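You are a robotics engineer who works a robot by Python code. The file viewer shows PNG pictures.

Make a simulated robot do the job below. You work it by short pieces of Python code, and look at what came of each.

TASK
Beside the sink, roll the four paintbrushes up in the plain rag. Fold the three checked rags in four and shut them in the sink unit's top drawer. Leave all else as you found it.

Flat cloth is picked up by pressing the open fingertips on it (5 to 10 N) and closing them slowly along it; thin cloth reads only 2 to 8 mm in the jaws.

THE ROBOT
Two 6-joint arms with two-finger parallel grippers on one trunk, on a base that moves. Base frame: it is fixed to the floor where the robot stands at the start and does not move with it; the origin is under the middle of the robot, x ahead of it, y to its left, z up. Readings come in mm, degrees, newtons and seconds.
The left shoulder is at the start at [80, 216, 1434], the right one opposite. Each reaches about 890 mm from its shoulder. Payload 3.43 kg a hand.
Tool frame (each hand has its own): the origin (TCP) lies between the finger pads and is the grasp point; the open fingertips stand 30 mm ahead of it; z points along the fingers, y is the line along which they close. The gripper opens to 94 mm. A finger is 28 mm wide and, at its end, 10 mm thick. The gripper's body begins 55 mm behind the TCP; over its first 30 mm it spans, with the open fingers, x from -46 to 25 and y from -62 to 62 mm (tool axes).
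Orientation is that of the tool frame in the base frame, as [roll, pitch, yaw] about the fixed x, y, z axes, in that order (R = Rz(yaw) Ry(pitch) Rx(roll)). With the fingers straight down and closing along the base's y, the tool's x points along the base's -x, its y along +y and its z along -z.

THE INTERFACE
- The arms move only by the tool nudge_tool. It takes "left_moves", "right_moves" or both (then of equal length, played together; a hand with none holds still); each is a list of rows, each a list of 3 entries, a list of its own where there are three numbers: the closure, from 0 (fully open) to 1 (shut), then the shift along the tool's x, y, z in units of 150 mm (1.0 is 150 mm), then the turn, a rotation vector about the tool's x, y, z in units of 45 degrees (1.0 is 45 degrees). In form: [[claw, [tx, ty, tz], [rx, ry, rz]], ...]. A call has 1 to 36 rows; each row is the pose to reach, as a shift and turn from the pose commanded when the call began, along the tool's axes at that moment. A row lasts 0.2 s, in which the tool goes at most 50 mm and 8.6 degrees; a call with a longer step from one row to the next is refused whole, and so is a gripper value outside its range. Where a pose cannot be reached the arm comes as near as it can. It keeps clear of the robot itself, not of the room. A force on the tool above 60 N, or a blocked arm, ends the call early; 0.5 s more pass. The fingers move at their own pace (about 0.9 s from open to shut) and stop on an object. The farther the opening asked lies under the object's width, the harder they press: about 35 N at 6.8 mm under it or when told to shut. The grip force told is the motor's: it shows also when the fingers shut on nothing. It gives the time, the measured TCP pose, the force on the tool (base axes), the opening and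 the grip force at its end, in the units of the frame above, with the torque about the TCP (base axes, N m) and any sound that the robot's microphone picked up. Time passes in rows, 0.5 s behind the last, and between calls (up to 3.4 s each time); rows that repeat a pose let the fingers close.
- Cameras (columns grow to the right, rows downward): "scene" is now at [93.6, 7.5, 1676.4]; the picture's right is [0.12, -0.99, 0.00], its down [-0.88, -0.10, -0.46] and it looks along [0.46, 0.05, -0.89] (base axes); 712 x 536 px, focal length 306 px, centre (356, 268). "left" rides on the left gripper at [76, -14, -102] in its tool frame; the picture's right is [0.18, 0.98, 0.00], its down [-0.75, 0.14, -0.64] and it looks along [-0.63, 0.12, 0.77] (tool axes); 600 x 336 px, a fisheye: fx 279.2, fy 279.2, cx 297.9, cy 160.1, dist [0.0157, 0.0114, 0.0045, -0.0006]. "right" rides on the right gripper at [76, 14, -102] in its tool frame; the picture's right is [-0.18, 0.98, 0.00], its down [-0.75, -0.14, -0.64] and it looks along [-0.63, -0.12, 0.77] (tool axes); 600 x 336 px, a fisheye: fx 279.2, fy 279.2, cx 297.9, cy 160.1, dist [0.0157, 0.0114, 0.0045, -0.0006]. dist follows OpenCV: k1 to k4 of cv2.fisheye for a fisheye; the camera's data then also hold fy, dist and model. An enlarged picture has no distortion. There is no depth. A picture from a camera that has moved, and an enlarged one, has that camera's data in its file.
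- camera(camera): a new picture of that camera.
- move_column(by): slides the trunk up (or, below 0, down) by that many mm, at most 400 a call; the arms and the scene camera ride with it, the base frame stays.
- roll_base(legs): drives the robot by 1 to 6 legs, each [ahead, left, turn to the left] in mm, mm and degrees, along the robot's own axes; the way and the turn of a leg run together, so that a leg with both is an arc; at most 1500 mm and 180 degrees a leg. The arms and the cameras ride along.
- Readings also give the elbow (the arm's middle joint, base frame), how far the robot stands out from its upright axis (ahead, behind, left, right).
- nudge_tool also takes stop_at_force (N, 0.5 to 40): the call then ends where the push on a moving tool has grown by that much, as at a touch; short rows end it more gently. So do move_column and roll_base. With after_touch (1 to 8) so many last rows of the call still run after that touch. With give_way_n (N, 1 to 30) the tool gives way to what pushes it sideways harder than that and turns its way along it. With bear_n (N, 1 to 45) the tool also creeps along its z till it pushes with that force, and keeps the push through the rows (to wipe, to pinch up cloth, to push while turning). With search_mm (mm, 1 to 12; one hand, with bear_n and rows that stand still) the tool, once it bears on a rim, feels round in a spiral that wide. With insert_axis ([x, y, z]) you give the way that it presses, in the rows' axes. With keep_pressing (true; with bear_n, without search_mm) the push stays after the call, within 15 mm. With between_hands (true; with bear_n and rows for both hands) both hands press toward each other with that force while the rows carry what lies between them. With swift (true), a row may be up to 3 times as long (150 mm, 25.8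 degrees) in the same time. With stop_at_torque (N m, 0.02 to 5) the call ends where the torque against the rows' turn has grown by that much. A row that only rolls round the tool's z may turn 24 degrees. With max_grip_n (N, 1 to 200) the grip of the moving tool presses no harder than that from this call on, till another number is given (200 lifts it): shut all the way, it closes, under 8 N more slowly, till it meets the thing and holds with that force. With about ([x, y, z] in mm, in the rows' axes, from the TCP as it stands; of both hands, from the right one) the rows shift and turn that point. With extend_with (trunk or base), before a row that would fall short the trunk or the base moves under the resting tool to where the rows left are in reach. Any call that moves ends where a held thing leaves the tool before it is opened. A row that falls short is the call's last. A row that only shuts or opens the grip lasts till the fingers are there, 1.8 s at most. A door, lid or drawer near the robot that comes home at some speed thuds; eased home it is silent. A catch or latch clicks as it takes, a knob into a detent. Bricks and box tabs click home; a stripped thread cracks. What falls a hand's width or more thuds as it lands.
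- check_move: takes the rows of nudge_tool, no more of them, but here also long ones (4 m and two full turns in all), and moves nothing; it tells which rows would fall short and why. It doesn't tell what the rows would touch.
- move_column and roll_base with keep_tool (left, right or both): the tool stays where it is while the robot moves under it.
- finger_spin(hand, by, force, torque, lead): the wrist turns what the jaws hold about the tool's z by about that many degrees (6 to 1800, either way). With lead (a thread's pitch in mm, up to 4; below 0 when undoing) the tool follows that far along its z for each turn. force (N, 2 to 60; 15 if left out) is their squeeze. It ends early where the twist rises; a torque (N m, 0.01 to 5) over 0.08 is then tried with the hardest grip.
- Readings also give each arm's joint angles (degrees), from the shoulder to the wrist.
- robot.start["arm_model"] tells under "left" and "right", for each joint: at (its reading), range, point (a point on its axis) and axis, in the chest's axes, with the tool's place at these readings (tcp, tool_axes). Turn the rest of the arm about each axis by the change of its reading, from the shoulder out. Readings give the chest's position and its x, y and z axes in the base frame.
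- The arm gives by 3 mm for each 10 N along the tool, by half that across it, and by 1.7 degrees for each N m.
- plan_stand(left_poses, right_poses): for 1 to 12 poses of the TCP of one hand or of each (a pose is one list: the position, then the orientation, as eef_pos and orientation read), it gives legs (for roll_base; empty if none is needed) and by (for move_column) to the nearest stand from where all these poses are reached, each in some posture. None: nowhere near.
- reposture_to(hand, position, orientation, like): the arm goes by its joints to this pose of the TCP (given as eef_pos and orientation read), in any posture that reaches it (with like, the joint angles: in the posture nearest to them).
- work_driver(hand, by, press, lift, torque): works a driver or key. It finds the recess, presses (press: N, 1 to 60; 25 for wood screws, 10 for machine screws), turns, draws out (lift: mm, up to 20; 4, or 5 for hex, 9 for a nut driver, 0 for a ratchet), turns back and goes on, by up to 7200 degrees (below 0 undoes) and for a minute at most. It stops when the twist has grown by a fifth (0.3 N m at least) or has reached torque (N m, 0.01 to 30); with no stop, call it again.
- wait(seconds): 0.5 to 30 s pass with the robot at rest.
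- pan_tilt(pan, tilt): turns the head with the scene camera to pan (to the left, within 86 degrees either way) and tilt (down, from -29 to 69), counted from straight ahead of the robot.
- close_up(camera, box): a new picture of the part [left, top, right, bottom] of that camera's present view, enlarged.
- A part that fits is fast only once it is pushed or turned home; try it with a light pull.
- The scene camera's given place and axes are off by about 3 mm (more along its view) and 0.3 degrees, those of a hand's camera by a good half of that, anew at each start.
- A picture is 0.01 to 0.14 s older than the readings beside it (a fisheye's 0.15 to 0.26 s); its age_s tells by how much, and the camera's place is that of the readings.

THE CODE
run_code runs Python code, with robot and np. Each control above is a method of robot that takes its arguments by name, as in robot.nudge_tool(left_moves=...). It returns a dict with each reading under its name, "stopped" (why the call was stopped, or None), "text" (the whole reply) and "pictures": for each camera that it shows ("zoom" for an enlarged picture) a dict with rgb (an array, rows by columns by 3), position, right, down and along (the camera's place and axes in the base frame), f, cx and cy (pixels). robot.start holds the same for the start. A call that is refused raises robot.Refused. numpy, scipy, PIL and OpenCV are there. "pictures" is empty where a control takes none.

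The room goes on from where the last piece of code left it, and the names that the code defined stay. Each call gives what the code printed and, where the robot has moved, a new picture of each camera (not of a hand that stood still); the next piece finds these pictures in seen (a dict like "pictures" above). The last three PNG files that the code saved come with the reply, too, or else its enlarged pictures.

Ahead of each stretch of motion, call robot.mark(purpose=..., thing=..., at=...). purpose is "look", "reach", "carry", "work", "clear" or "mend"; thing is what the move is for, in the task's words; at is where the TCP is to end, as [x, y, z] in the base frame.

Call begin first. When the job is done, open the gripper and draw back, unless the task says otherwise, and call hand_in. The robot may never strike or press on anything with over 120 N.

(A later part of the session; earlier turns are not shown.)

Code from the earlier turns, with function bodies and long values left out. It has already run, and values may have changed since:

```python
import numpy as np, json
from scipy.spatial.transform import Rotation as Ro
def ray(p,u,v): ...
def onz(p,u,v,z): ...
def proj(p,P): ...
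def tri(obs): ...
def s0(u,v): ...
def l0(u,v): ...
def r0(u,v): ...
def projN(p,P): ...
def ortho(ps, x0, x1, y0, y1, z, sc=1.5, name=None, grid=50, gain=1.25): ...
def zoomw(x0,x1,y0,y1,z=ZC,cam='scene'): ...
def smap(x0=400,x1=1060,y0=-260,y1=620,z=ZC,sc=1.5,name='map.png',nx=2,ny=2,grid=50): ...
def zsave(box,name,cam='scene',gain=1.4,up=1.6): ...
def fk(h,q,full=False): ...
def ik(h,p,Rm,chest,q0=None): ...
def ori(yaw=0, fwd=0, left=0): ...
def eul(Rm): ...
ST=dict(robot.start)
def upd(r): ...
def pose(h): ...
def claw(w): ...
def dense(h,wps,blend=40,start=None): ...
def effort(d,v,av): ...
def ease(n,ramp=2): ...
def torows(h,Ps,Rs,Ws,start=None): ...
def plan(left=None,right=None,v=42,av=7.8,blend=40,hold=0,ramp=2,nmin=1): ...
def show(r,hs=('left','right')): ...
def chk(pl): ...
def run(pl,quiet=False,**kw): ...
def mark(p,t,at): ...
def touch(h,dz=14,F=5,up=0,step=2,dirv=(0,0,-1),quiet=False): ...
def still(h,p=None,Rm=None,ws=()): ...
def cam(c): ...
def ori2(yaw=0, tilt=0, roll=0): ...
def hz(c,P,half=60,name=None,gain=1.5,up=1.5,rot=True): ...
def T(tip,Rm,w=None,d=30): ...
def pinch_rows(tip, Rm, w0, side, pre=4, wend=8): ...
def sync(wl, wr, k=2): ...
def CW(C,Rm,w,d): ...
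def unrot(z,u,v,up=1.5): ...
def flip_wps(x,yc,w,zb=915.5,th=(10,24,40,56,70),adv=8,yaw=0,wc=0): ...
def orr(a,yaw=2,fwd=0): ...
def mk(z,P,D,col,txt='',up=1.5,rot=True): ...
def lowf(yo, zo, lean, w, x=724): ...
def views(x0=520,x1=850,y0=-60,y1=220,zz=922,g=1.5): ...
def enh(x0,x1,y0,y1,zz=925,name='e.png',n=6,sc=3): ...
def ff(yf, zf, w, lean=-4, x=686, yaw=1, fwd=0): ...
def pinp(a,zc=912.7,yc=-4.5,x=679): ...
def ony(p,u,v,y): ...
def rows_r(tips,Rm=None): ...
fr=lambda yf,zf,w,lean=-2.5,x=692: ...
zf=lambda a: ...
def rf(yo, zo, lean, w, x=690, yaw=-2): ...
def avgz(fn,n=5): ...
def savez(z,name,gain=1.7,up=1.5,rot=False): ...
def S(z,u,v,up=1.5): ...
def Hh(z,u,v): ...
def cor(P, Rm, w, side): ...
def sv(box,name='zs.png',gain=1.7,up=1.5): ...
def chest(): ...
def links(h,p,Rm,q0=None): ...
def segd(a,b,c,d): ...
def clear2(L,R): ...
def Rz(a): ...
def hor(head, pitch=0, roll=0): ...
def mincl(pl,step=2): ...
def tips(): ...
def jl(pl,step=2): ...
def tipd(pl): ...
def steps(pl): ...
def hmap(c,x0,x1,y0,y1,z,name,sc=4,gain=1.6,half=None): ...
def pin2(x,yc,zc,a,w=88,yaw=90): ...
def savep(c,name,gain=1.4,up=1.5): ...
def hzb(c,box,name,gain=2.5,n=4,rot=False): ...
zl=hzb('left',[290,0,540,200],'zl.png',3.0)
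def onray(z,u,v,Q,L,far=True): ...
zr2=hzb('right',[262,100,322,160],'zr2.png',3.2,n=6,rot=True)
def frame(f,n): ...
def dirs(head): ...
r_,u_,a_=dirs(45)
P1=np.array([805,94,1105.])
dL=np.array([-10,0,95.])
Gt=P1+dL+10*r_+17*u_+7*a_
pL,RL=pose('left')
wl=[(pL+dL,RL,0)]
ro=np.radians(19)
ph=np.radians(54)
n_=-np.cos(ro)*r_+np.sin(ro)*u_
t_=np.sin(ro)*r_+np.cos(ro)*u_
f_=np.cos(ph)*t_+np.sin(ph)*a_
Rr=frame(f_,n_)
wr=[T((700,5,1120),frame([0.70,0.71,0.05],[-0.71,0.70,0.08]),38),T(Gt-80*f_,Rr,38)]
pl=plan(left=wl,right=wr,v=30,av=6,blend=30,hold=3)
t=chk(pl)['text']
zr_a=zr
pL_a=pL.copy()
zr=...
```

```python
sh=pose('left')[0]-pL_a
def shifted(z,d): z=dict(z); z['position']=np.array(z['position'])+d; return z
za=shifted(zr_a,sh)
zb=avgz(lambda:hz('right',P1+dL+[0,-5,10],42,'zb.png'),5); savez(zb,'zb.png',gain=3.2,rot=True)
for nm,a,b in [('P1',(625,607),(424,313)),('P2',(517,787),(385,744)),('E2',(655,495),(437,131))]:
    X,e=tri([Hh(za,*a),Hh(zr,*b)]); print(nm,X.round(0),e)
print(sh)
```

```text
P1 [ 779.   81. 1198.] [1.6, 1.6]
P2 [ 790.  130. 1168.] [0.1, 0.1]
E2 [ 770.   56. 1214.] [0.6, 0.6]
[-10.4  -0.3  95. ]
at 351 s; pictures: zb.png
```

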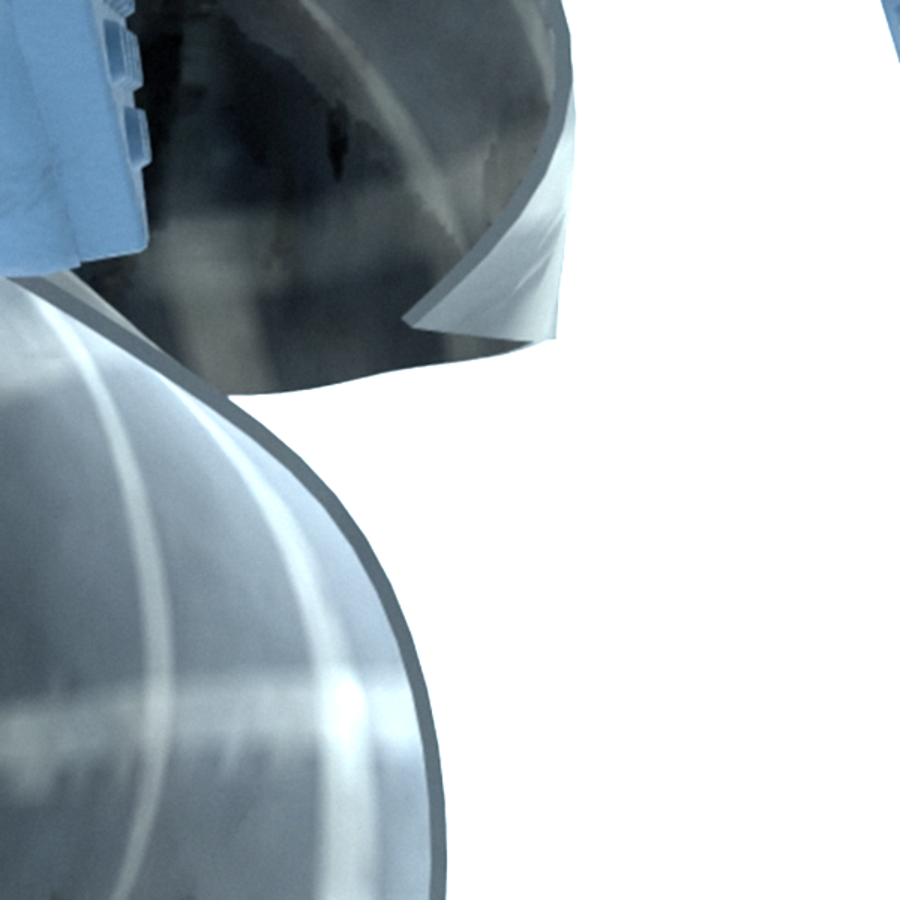

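```python
za2=shifted(zr2,sh)
def poly(pts,n=40):
    pts=np.array(pts,float); s=np.r_[0,np.cumsum(np.linalg.norm(np.diff(pts,axis=0),axis=1))]; t=np.linspace(0,s[-1],n)
    return np.stack([np.interp(t,s,pts[:,0]),np.interp(t,s,pts[:,1])],1)
def match(zA,A,zB,B,fa=Hh,fb=Hh):
    out=[]
    for a in A:
        best=min((tri([fa(zA,*a),fb(zB,*b)]) for b in poly(B,120)),key=lambda t:t[1][0]); out.append(best[0]); print(a,best[0].round(0),best[1])
    return out
pR,RR_=pose('right'); tR=pR+30*RR_[:,2]
e1=match(zr,[(400,125),(437,131),(470,160),(488,190),(492,225),(475,270),(424,313)],za2,[(180,285),(330,395),(430,445),(490,480),(525,520),(520,580),(470,630),(367,662)])
e2=match(za2,[(420,640),(460,610),(490,540),(490,485)],zr,[(424,313),(487,320)])
print('tool coords (from tip)'); 
for X in e1+e2: print(np.round(RR_.T@(X-tR)))
```

```text
(400, 125) [ 766.   59. 1217.] [0.0, 0.0]
(437, 131) [ 770.   56. 1213.] [0.1, 0.1]
(470, 160) [ 768.   57. 1196.] [0.0, 0.0]
(488, 190) [ 775.   59. 1198.] [0.0, 0.0]
(492, 225) [ 780.   64. 1199.] [0.0, 0.0]
(475, 270) [ 782.   71. 1198.] [0.0, 0.0]
(424, 313) [ 796.   86. 1223.] [0.0, 0.0]
(420, 640) [ 787.   79. 1199.] [0.0, 0.0]
(460, 610) [ 793.   78. 1202.] [0.1, 0.1]
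(490, 540) [ 799.   79. 1209.] [0.6, 0.6]
(490, 485) [ 803.   80. 1215.] [0.0, 0.0]
tool coords (from tip)
[-30.   6.  36.]
[-28.  -0.  36.]
[-15.  -3.  25.]
[-13.  -6.  33.]
[-10.  -6.  39.]
[-4. -2. 43.]
[-11.   6.  73.]
[ 0. -1. 51.]
[-1. -4. 56.]
[-5. -5. 65.]
[-7. -5. 71.]
at 351 s; pictures: none, as the robot has not moved
```

```python
wr=[(pR+RR_@[-11,-1,22],RR_,36),(pR+RR_@[-12,-1,62],RR_,36)]
pl=plan(right=wr,v=18,blend=10)
P,RR,W=pl['right']
for w in [28,20,12,4,0,0]: P.append(P[-1]); RR.append(RR[-1]); W.append(float(w))
t=chk(pl)['text']; print(len(P),t); print(mincl(pl)[0])
if 'every row' in t:
    mark('reach','checked rag (grey), a corner',wr[-1][0])
    r=run(pl,max_grip_n=25)
    p,Rm=pose('right')
    zr=avgz(lambda:hz('right',p+25*Rm[:,2],95,'zr.png'),3); savez(zr,'zr.png',gain=2.6,rot=True)
```

```text
12 every row is in reach
[160, 138, 121, 118, 118, 118, 118]
 right: p=[ 771.1   62.5 1199. ] z_axis=[71. 44. 56.] y_axis=[-67.  67.  33.] F=[-0.8, -2.7, -1.5] w=5.7 g=21.9 q=[ -13.    8.    0.   90.  149.  -32. -119.]
  > right joints allow a turn about the tool's z of: [290.0, -50.0]
at 355 s; pictures: scene, right, zr.png
```

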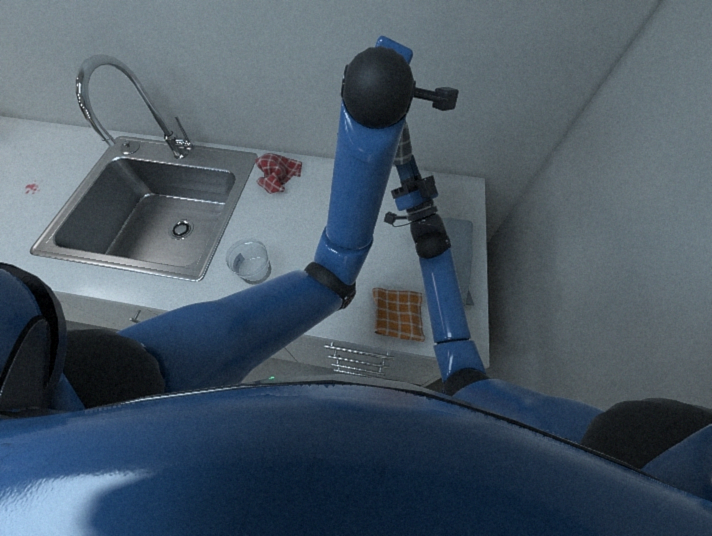

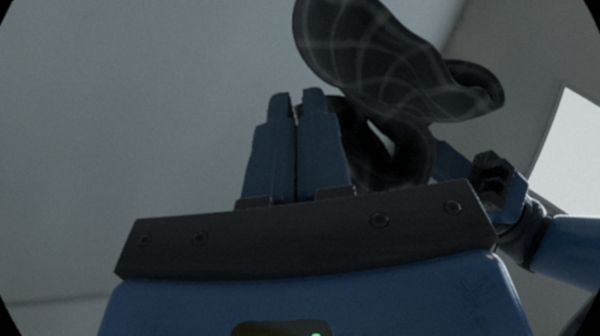

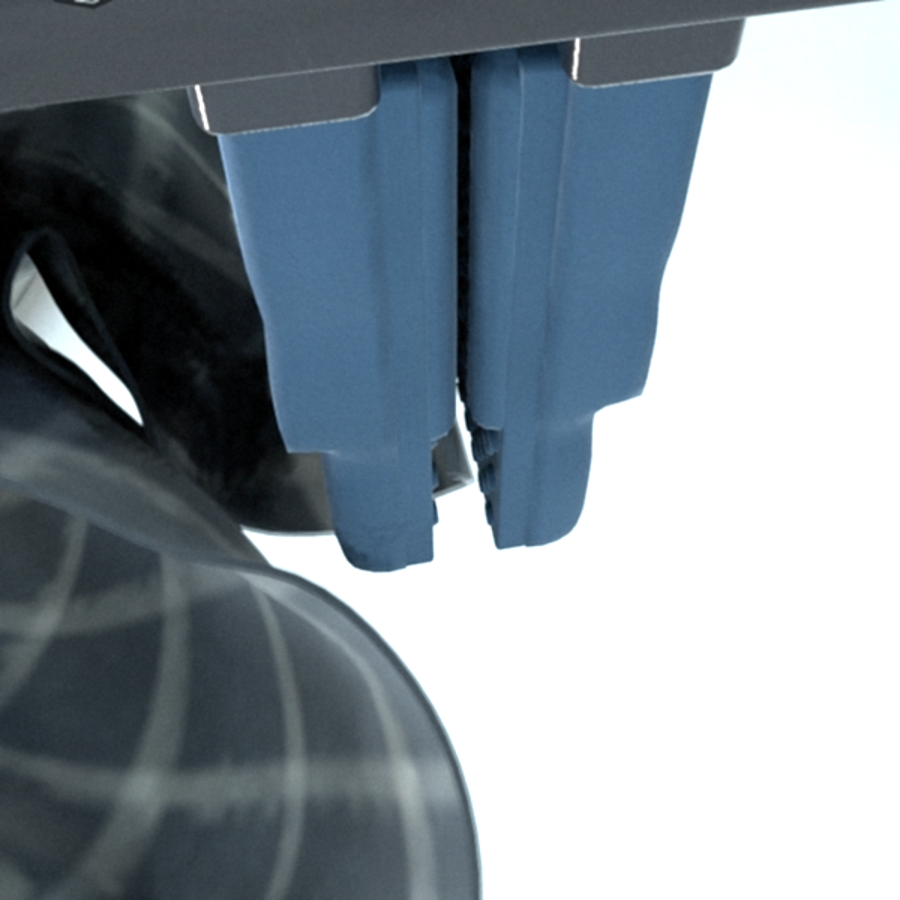

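```python
rr=robot.camera(camera='right'); print(rr['text'][:900])
p,Rm=pose('right')
zr=avgz(lambda:hz('right',p+25*Rm[:,2],45,'zr.png'),5); savez(zr,'zr.png',gain=3.2,rot=True)
zs=avgz(lambda: sv([740,840,30,130,1180,1250],'zs.png'),3); savez(zs,'zs.png',gain=2.2)
pl_=savep('left','l.png',1.8,2)
```

```text
taken
at 355 s; pictures: zr.png, zs.png, l.png
```

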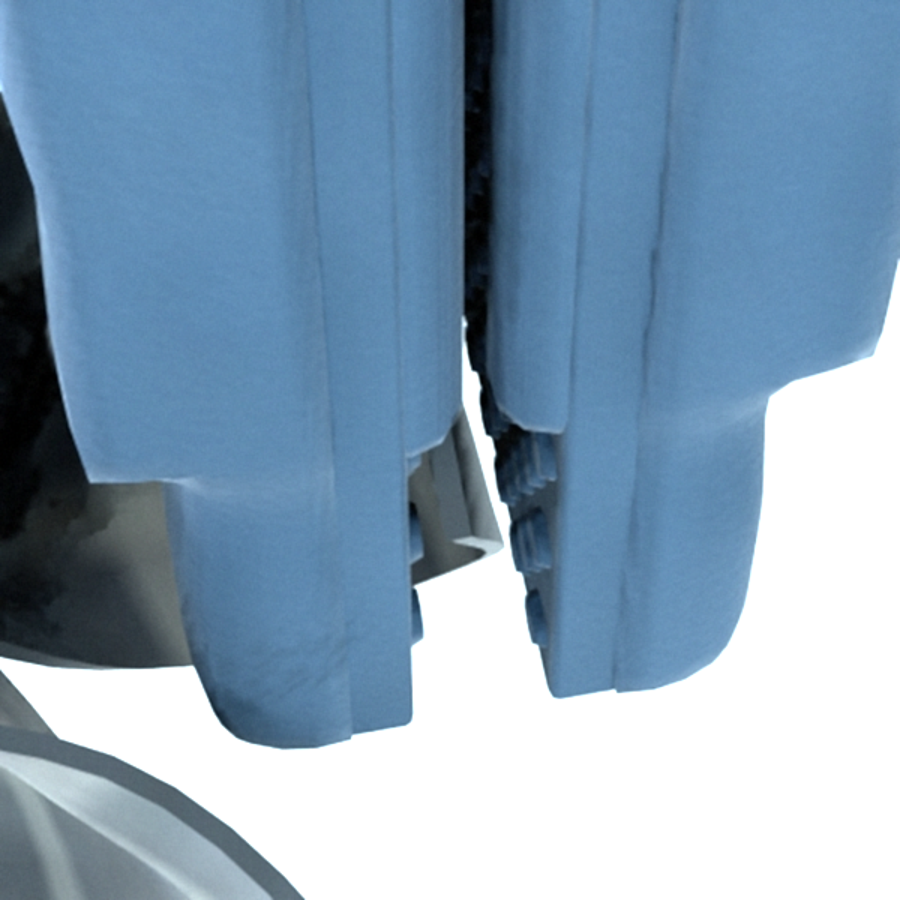

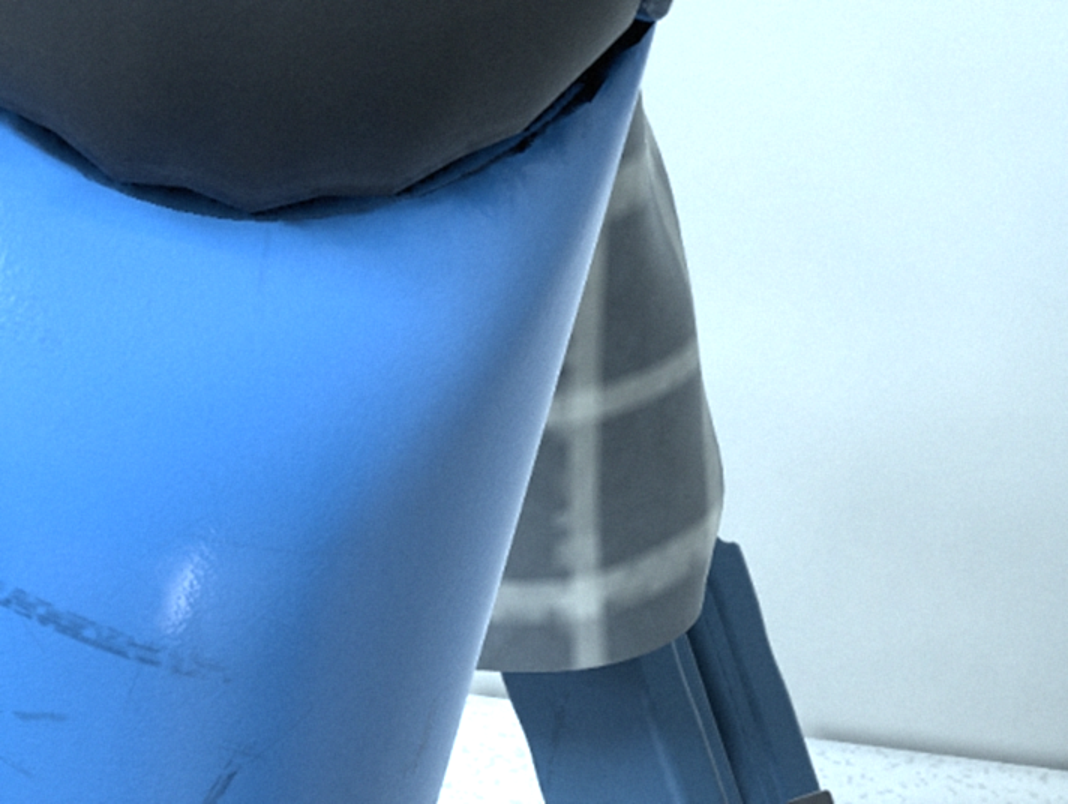

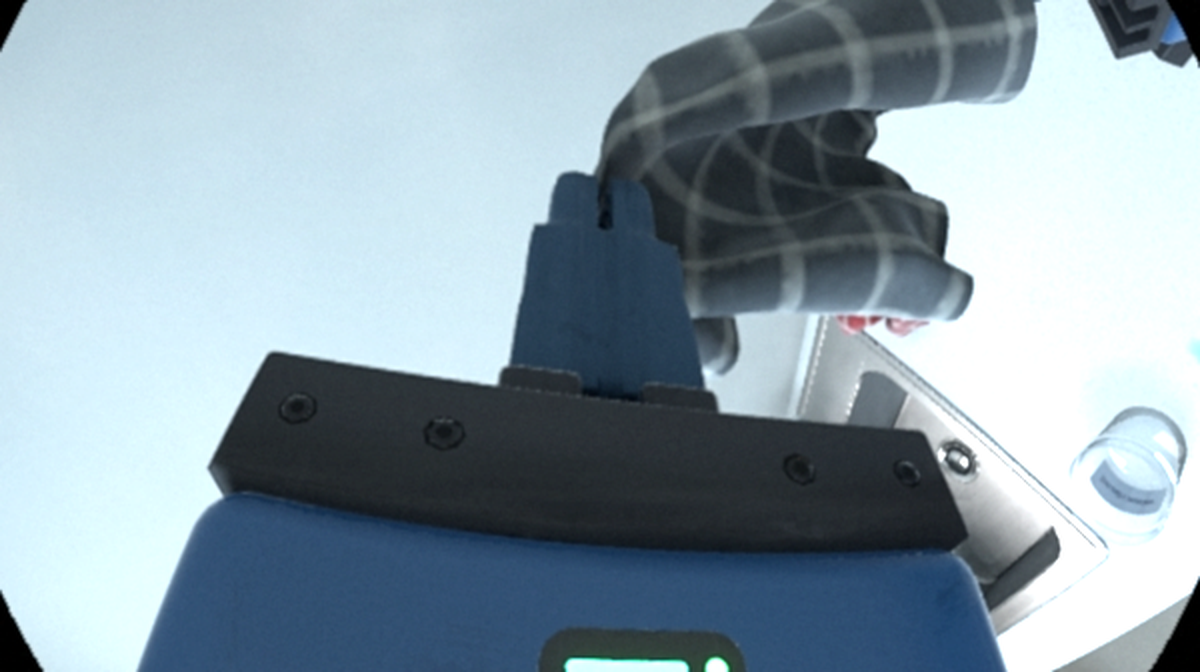

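```python
Rf=Rz(22)@ori(90,60,0)
pR,RR_=pose('right'); pL,RL=pose('left')
print(np.degrees(Ro.from_matrix(Rf@RR_.T).magnitude()), tips())
wr=[T((792,72,1250),hor(48,2,25),0),T((790,68,1290),Rf,0)]
wl=[T((773,170,1350),Rz(-8)@ori(72,63,0),0),T((778,205,1312),Rz(-20)@ori(60,62,0),0)]
pl=plan(left=wl,right=wr,v=30,av=7,blend=20,hold=1)
t=chk(pl)['text']; print(len(pl['left'][0]),t); steps(pl); jl(pl); print(mincl(pl)); print(tipd(pl))
```

```text
124.68772463355758 [array([ 768.7,  119.4, 1369.6]), array([ 792.3,   75.6, 1215.7])]
21 every row is in reach
left max step 7.9 deg 1.8
right max step 6.3 deg 6.8
left [(124, -26, -104, 79, 0), (126, -22, -104, 78, 0), (127, -17, -103, 76, 0), (129, -12, -102, 75, 0), (130, -8, -101, 73, 0), (130, -4, -101, 70, 0), (131, 0, -100, 66, 0), (130, 4, -99, 63, 0), (130, 7, -98, 59, 0), (130, 11, -98, 55, 0), (130, 12, -98, 55, 0), (130, 12, -98, 55, 0)]
right [(90, 143, -31, -115, 0), (96, 116, -31, -97, 0), (102, 91, -36, -80, 0), (107, 72, -45, -71, 0), (111, 59, -56, -67, 0), (115, 48, -65, -68, 0), (118, 37, -73, -71, 0), (121, 27, -81, -76, 0), (123, 17, -88, -82, 0), (123, 6, -93, -90, 0), (123, 4, -93, -92, 0), (123, 4, -93, -92, 0)]
([116, 107, 101, 98, 95, 92, 90, 89, 91, 94, 95, 95], array([ -6.,  30.,   0., 130.,  12., -98.,  55.]), array([-16.,  30.,   0., 124.,   5., -94., -93.]))
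[160. 156. 151. 148. 145. 144. 142. 141. 139. 138. 136. 135. 134. 133.
 133. 133. 135. 136. 138. 139. 139.]
at 355 s; pictures: scene
```

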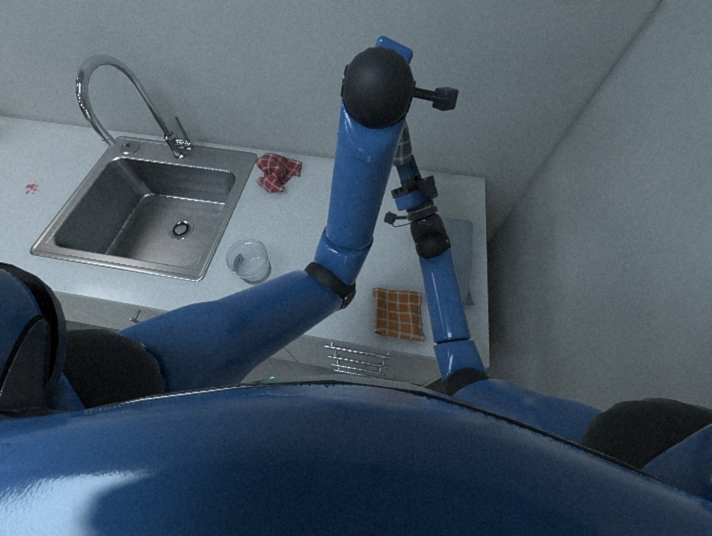

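```python
mark('work','checked rag (grey): hang it by a corner',wr[-1][0])
r=run(pl)
zs=avgz(lambda: sv([700,880,20,260,1120,1320],'zs.png'),3); savez(zs,'zs.png',gain=2.0)
p,Rm=pose('right')
zr=avgz(lambda:hz('right',p+40*Rm[:,2],130,'zr.png'),3); savez(zr,'zr.png',gain=2.4,rot=True)
```

```text
left: p=[ 753.   213.9 1325.8] z_axis=[ 83. -30. -46.] y_axis=[-21.  61. -77.] F=[0.5, -2.4, 0.3] w=2.0 g=20.9 q=[ -6.  29.   0. 130.  12. -98.  55.]
 right: p=[ 765.8   58.4 1305.1] z_axis=[ 80.  32. -50.] y_axis=[-47. -19. -86.] F=[-0.7, -1.7, -0.4] w=2.0 g=20.7 q=[-16.  30.   0. 124.   5. -94. -92.]
  > left joints allow a turn about the tool's z of: [220.0, -110.0]
  > right joints allow a turn about the tool's z of: [260.0, -80.0]
at 360 s; pictures: scene, right, left, zs.png, zr.png
```

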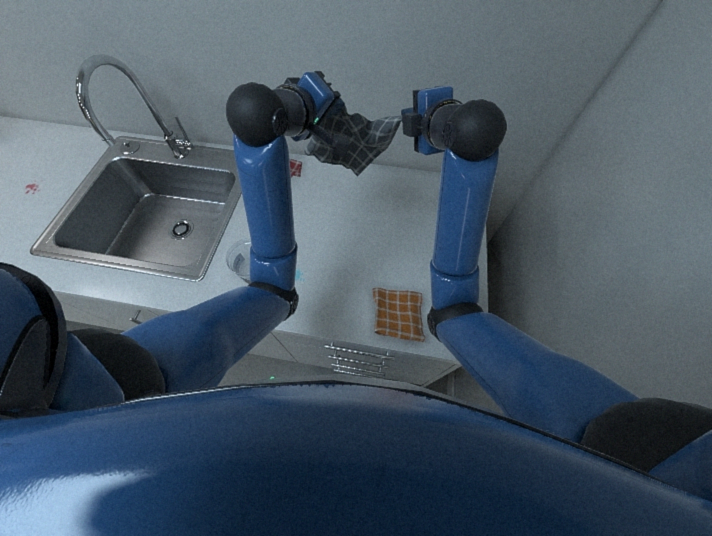

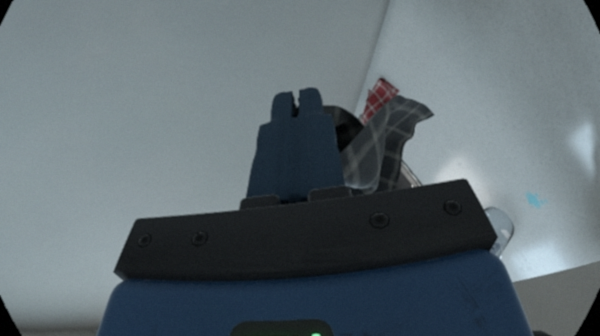

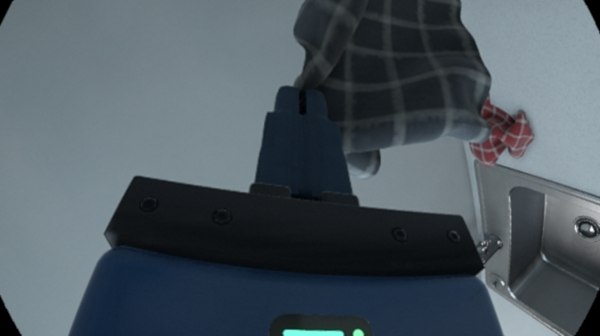

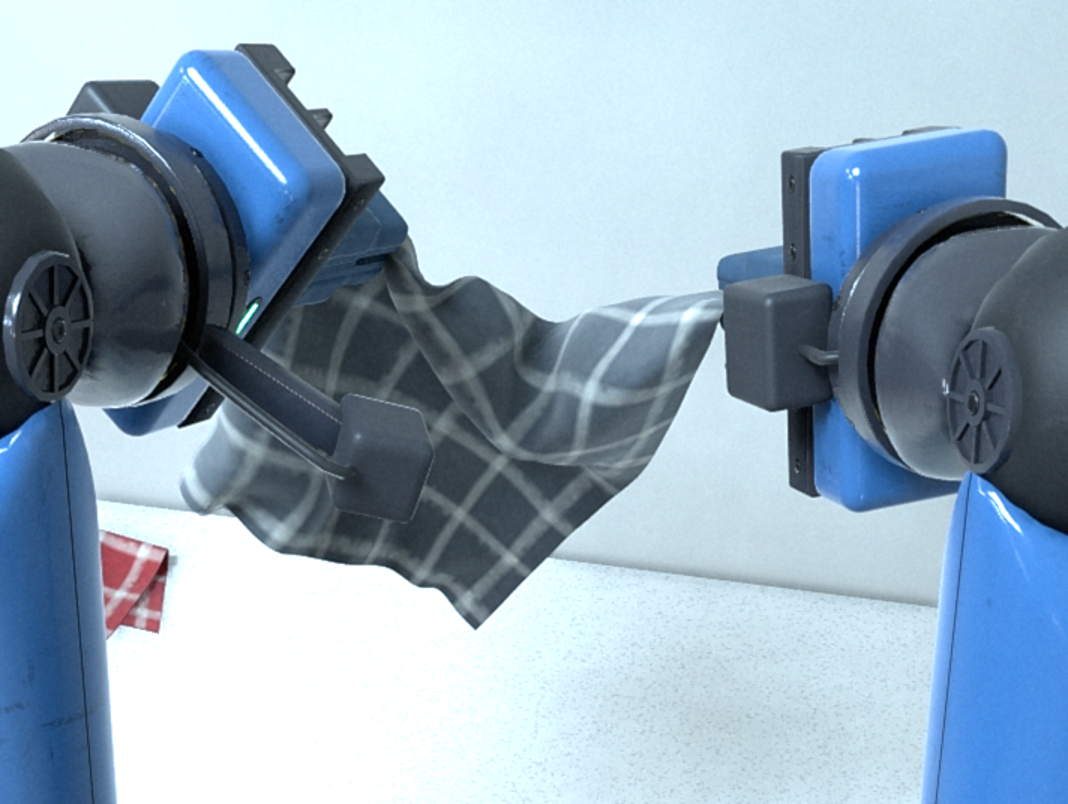

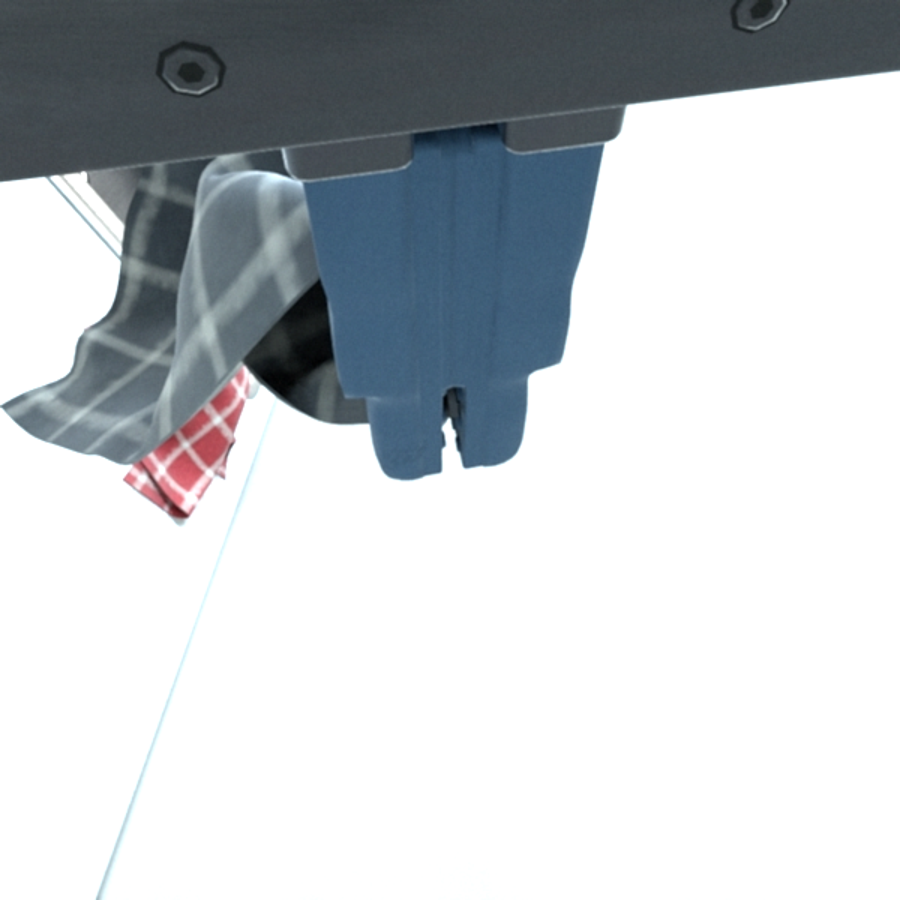

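```python
Rv=Rz(-36)@ori(25,64,0)
wl=[T((778,190,1250),Rz(-28)@ori(42,63,0),0),T((778,160,1185),Rv,0)]
pl=plan(left=wl,v=32,av=7,blend=20)
P,RR,W=pl['left']
W[-1]=10.
for w in [25,36,36]: P.append(P[-1]); RR.append(RR[-1]); W.append(float(w))
t=chk(pl)['text']; print(len(P),t); print(mincl(pl)[0]); print([round(np.linalg.norm(p+30*R[:,2]-tips()[1])) for p,R in zip(P,RR)])
if 'every row' in t:
    mark('clear','checked rag (grey): let it hang by the corner',wl[-1][0])
    r=run(pl)
```

```text
11 every row is in reach
[93, 85, 84, 93, 96, 96, 96]
[137, 132, 129, 128, 128, 131, 137, 140, 140, 140, 140]
 left: p=[ 755.5  176.2 1197.9] z_axis=[ 72. -53. -44.] y_axis=[ 39.  84. -38.] F=[-0.9, -1.8, 0.2] w=36.1 g=0.0 q=[ -4.  14.   0. 120.  29. -76.   2.]
  > left joints allow a turn about the tool's z of: [170.0, -170.0]
at 363 s; pictures: scene, left
```

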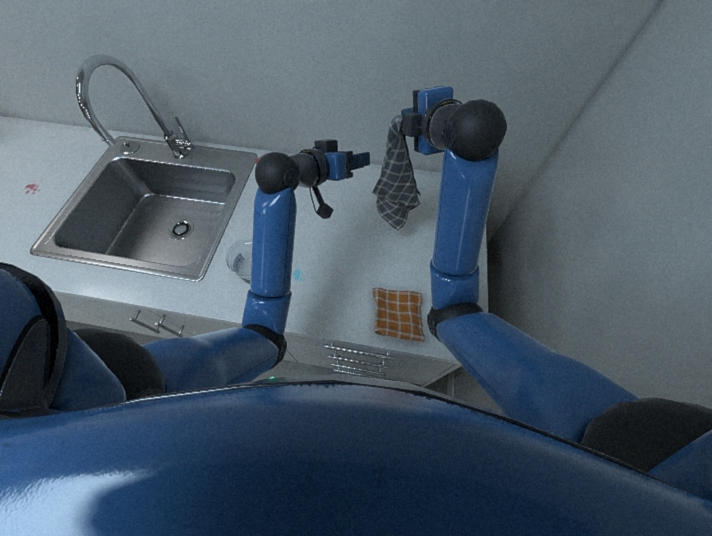

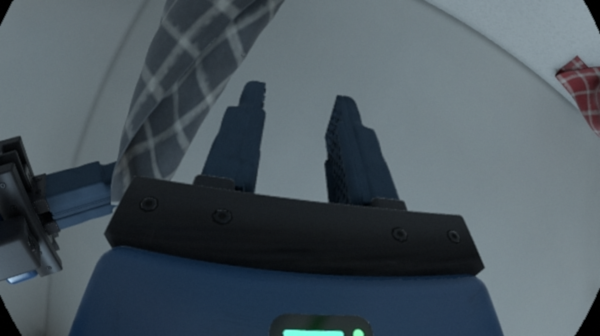

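```python
zs=avgz(lambda: sv([720,850,10,150,960,1260],'zs.png'),4); savez(zs,'zs.png',gain=2.0)
zs2=avgz(lambda: sv([730,840,20,140,1000,1120],'zs2.png'),4); savez(zs2,'zs2.png',gain=2.2)
pr=savep('right','r.png',1.8,2)
```

```text
at 371 s; pictures: zs.png, zs2.png, r.png
```

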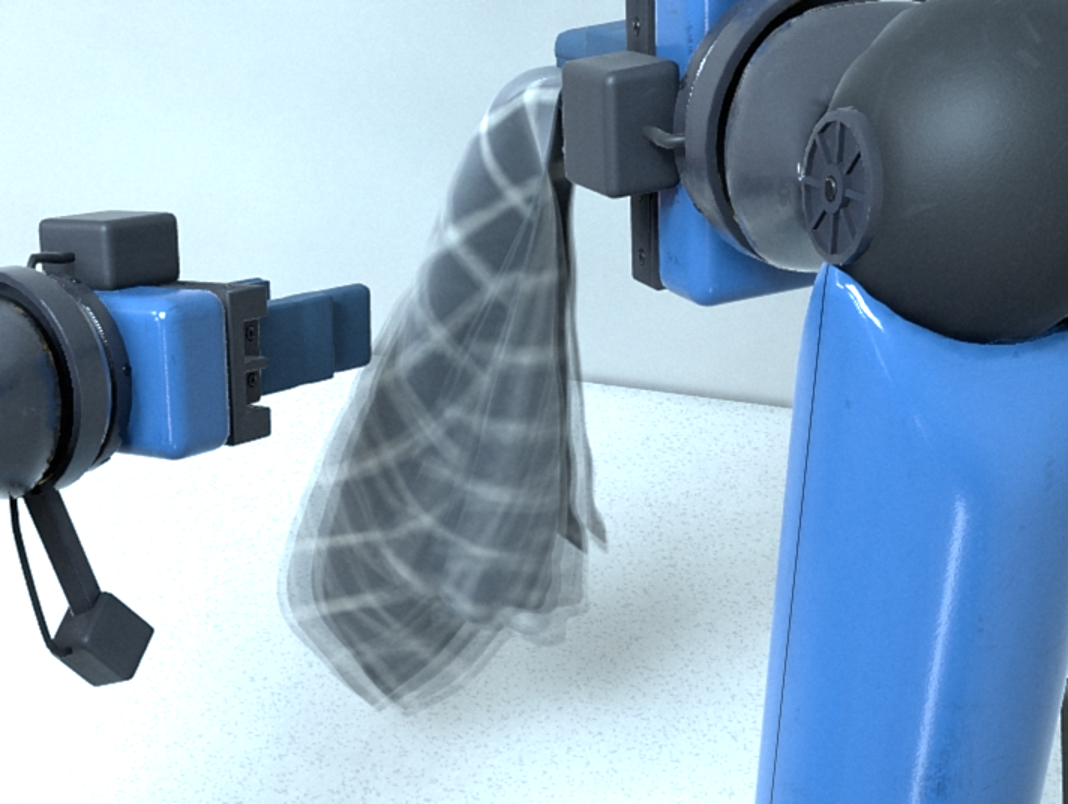

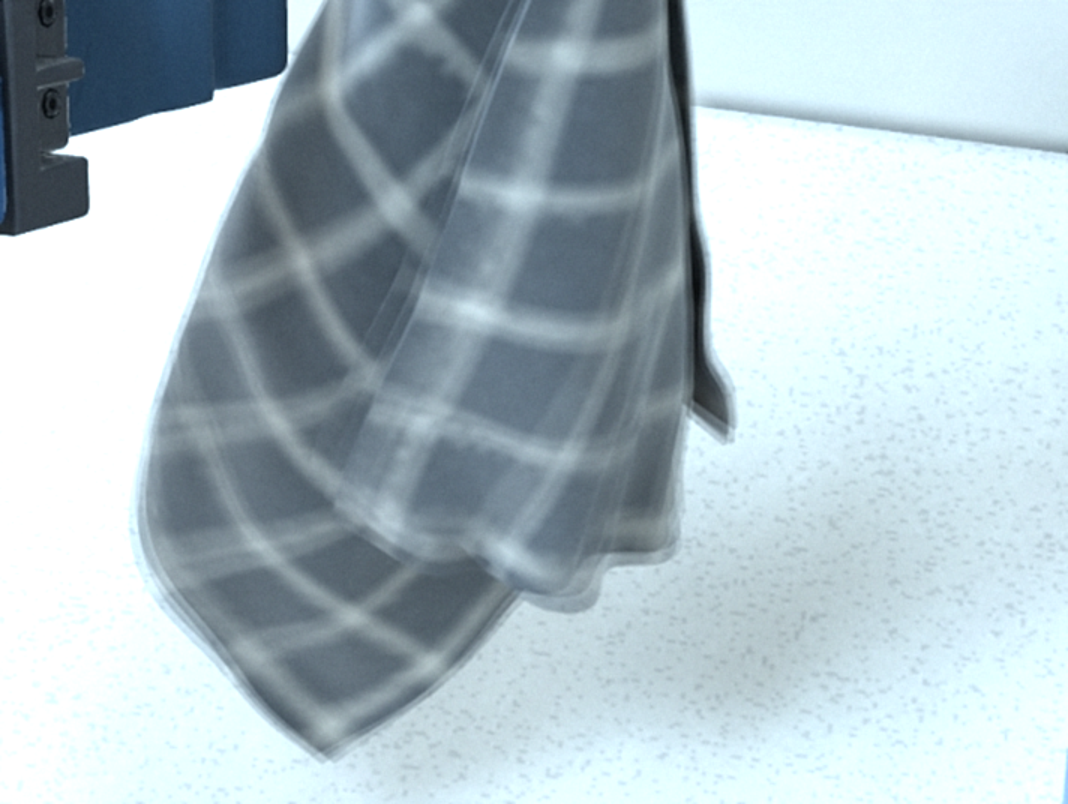

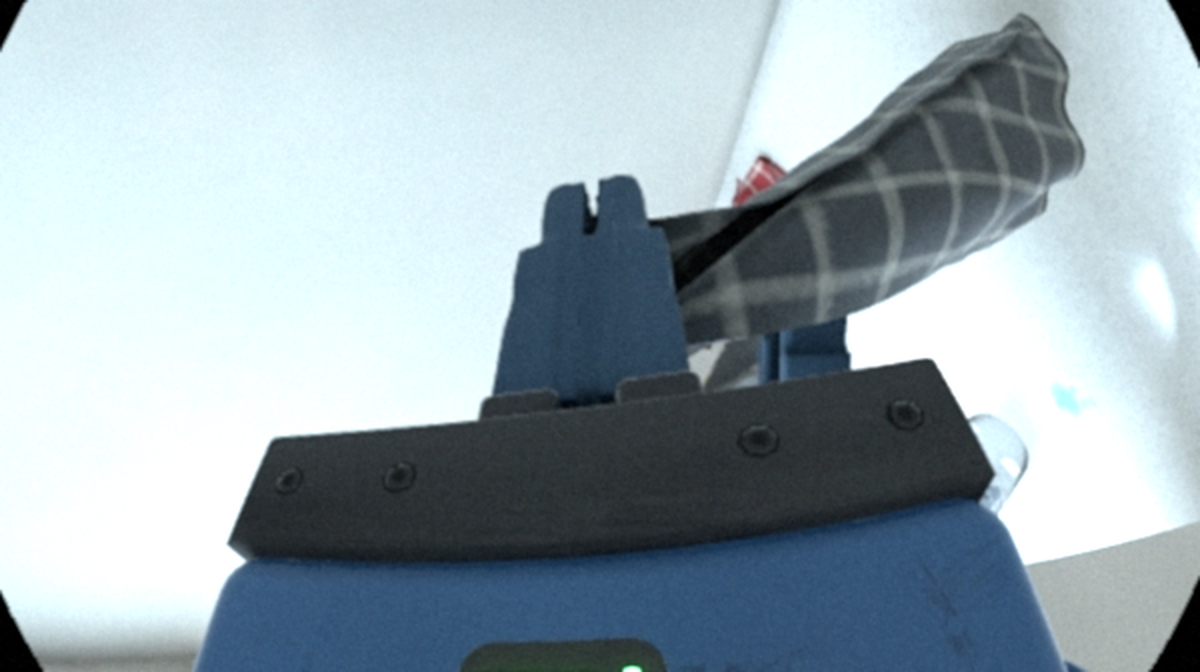

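```python
zs=sv([720,850,10,150,960,1260],'zs.png',gain=2.0)
zs2=avgz(lambda: sv([730,840,20,140,1000,1120],'zs2.png'),2); savez(zs2,'zs2.png',gain=2.2)
zr=hzb('right',[380,0,560,180],'zr.png',2.4,n=2)
```

```text
at 372 s; pictures: zs.png, zs2.png, zr.png
```

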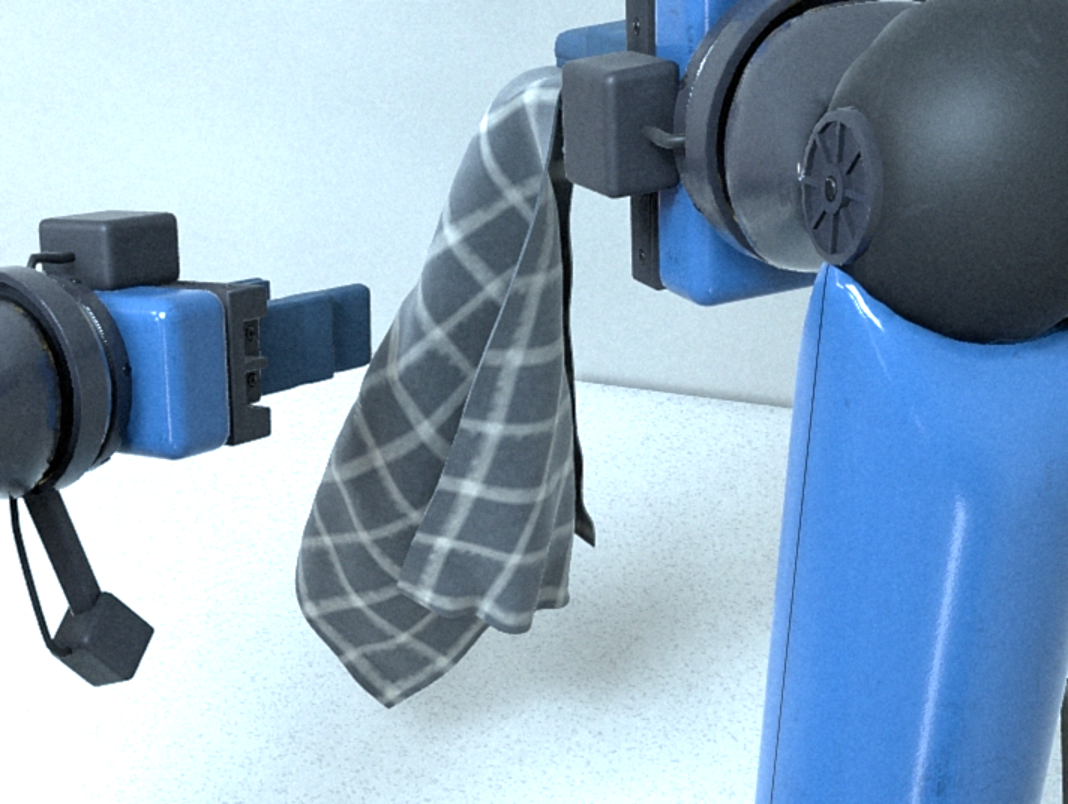

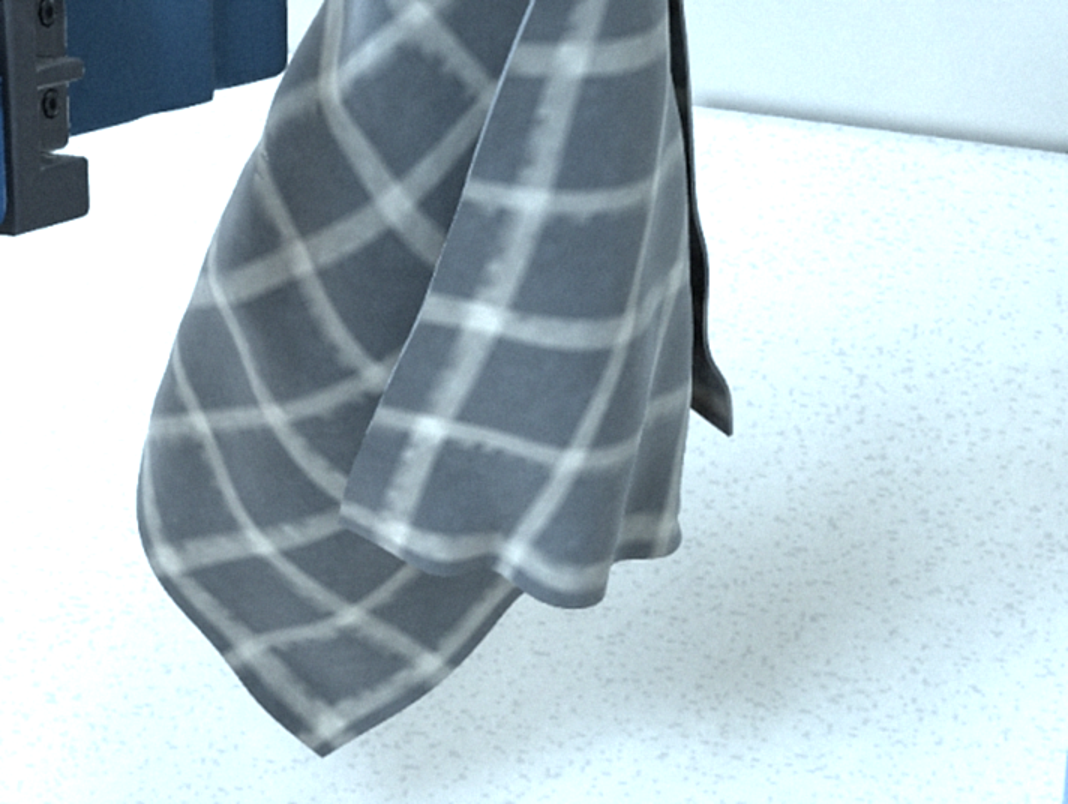

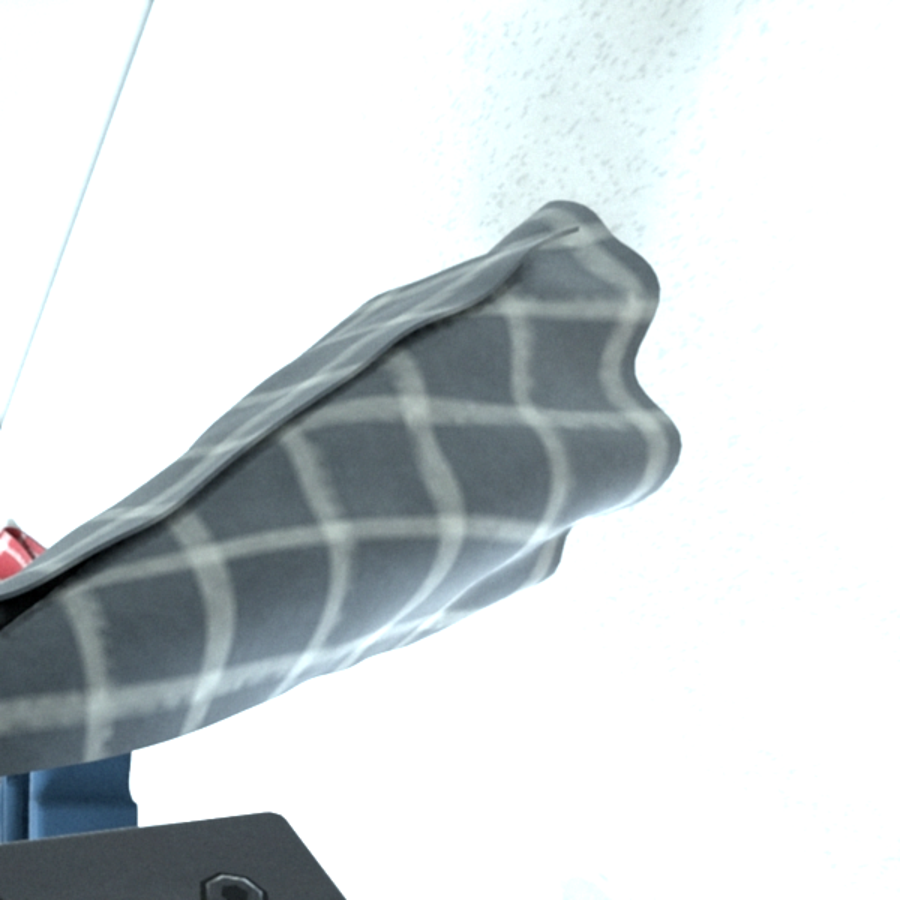

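```python
for nm,a,b in [('P2?',(341,513),(553,577)),('P3?',(325,755),(553,577)),('P4',(733,436),(578,229)),('B2',(515,552),(640,495)),('B3',(670,520),(648,418)),('A2',(572,460),(535,545)),('Z2',(625,335),(450,540)),('Z2b',(625,335),(340,540)),('Z2c',(625,335),(420,592)),('Y1',(535,198),(300,660)),('Y1b',(535,198),(200,690)),('Y1c',(535,198),(375,638)),('Z1',(485,320),(375,638)),('Z1b',(485,320),(440,615)),('X1',(570,58),(200,690)),('X1b',(570,58),(300,660))]:
    X,e=tri([S(zs2,*a),S(zr,*b)]); print(nm,X.round(0),e)
print(zr['position'])
pl_=savep('left','l.png',1.8,2)
```

```text
P2? [ 724.  109. 1085.] [12.9, 12.9]
P3? [ 716.  120. 1032.] [5.2, 5.2]
P4 [ 774.   36. 1073.] [1.0, 1.0]
B2 [ 723.   76. 1085.] [6.9, 6.9]
B3 [ 730.   51. 1098.] [0.3, 0.3]
A2 [ 724.   73. 1120.] [0.6, 0.6]
Z2 [ 733.   67. 1146.] [0.1, 0.1]
Z2b [ 744.   72. 1146.] [9.6, 9.6]
Z2c [ 726.   70. 1157.] [3.1, 3.1]
Y1 [ 733.   87. 1180.] [0.4, 0.4]
Y1b [ 735.   92. 1191.] [10.0, 10.0]
Y1c [ 730.   83. 1174.] [7.5, 7.5]
Z1 [ 729.   93. 1151.] [0.8, 0.8]
Z1b [ 727.   89. 1146.] [7.1, 7.1]
X1 [ 738.   85. 1209.] [0.1, 0.1]
X1b [ 735.   79. 1201.] [9.4, 9.4]
[ 706.   -48.9 1343.7]
at 372 s; pictures: l.png
```

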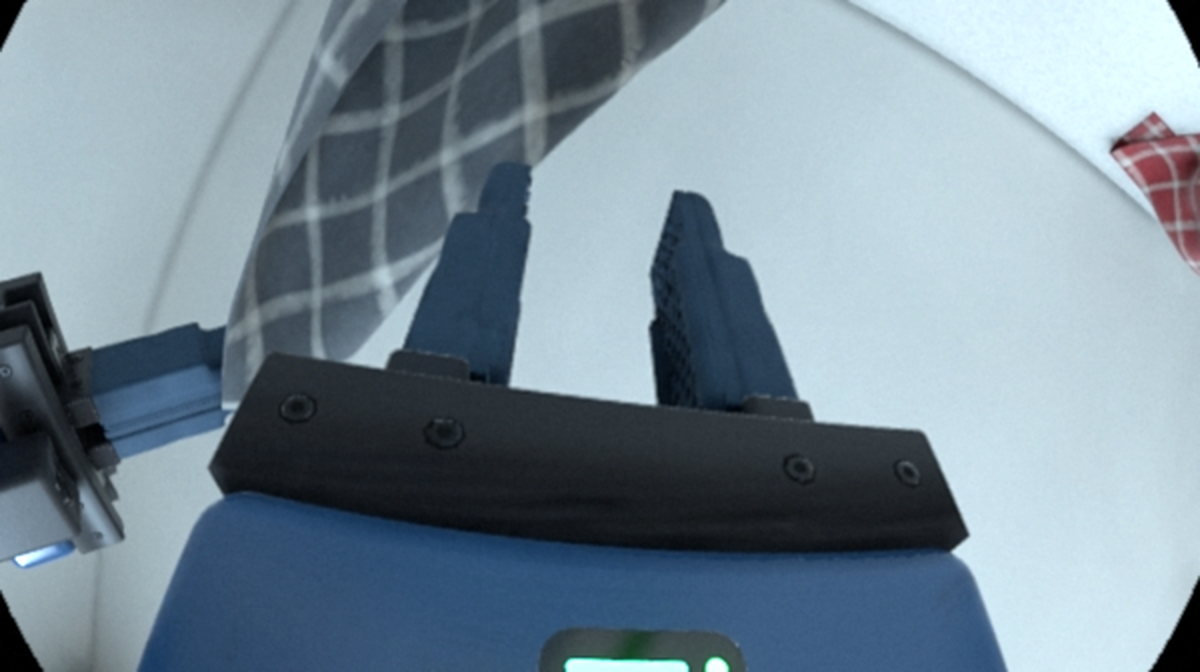

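```python
pR,RR_=pose('right'); tR=pR+30*RR_[:,2]
wr=[T(tR+[8,0,8],Rz(20)@RR_,0)]
RLg=hor(-56,0)
wl=[T((722,200,1165),Rz(-44)@ori(12,74,0),34),T((682,152,1106),RLg,32)]
pl=plan(left=wl,right=wr,v=26,av=5,blend=30,hold=2)
t=chk(pl)['text']; print(len(pl['left'][0]),t); jl(pl); print(mincl(pl)[0])
if 'every row' in t:
    mark('reach','checked rag (grey), second corner',wl[-1][0])
    r=run(pl)
```

```text
13 every row is in reach
left [(120, 30, -75, 0, 0), (122, 40, -72, -13, 0), (122, 51, -69, -29, 0), (118, 63, -64, -45, 0), (112, 75, -62, -64, 0), (108, 82, -62, -75, 0), (108, 82, -62, -75, 0), (108, 82, -62, -75, 0)]
right [(123, 6, -94, -92, 0), (122, 11, -94, -95, 0), (121, 16, -94, -98, 0), (119, 22, -95, -101, 0), (118, 27, -95, -104, 0), (116, 30, -95, -106, 0), (116, 30, -95, -106, 0), (116, 30, -95, -106, 0)]
[100, 124, 149, 165, 183, 195, 195, 195]
 left: p=[ 665.2  176.5 1106.4] z_axis=[ 56. -83.   0.] y_axis=[83. 56. -0.] F=[-0.1, -1.0, 0.9] w=33.0 g=0.1 q=[  6.  -5.   0. 108.  83. -62. -75.]
 right: p=[ 778.1   50.8 1313.1] z_axis=[ 64.  58. -50.] y_axis=[-37. -33. -87.] F=[-0.6, -1.8, -0.9] w=2.0 g=20.6 q=[  -7.   34.    0.  117.   30.  -96. -106.]
  > left joints allow a turn about the tool's z of: [90.0, -240.0]
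  > right joints allow a turn about the tool's z of: [270.0, -60.0]
at 374 s; pictures: scene, right, left
```

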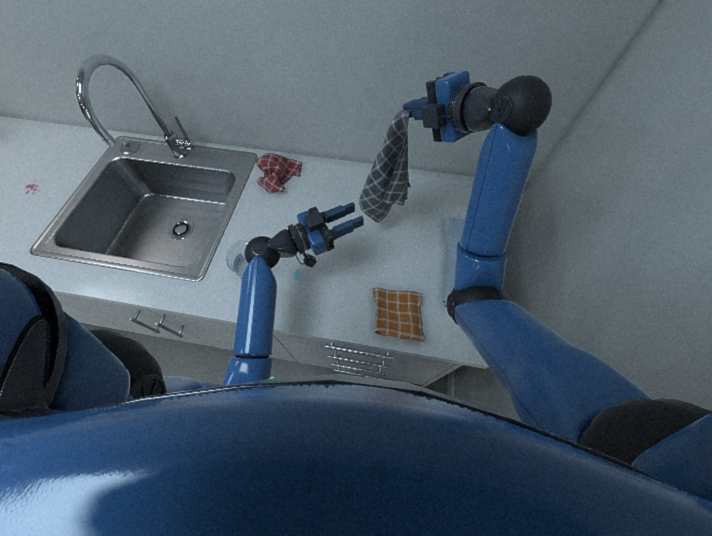

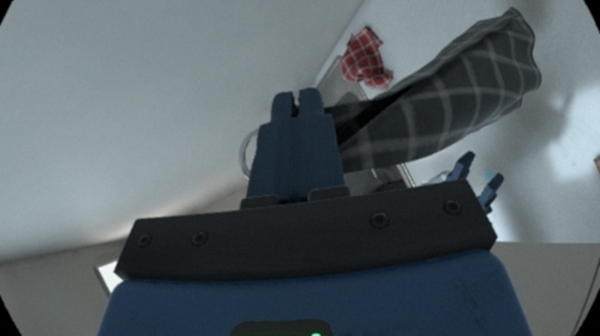

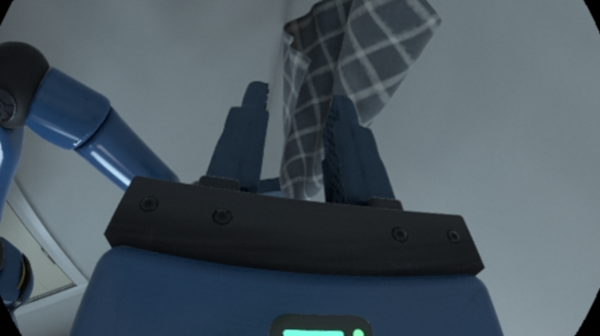

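```python
for i in range(3): cam('left')
zs2=sv([680,800,40,170,1040,1150],'zs2.png',gain=2.2)
zl=hz('left',[728,95,1100],100,'zl.png',gain=2.4)
```

```text
at 375 s; pictures: zs2.png, zl.png
```

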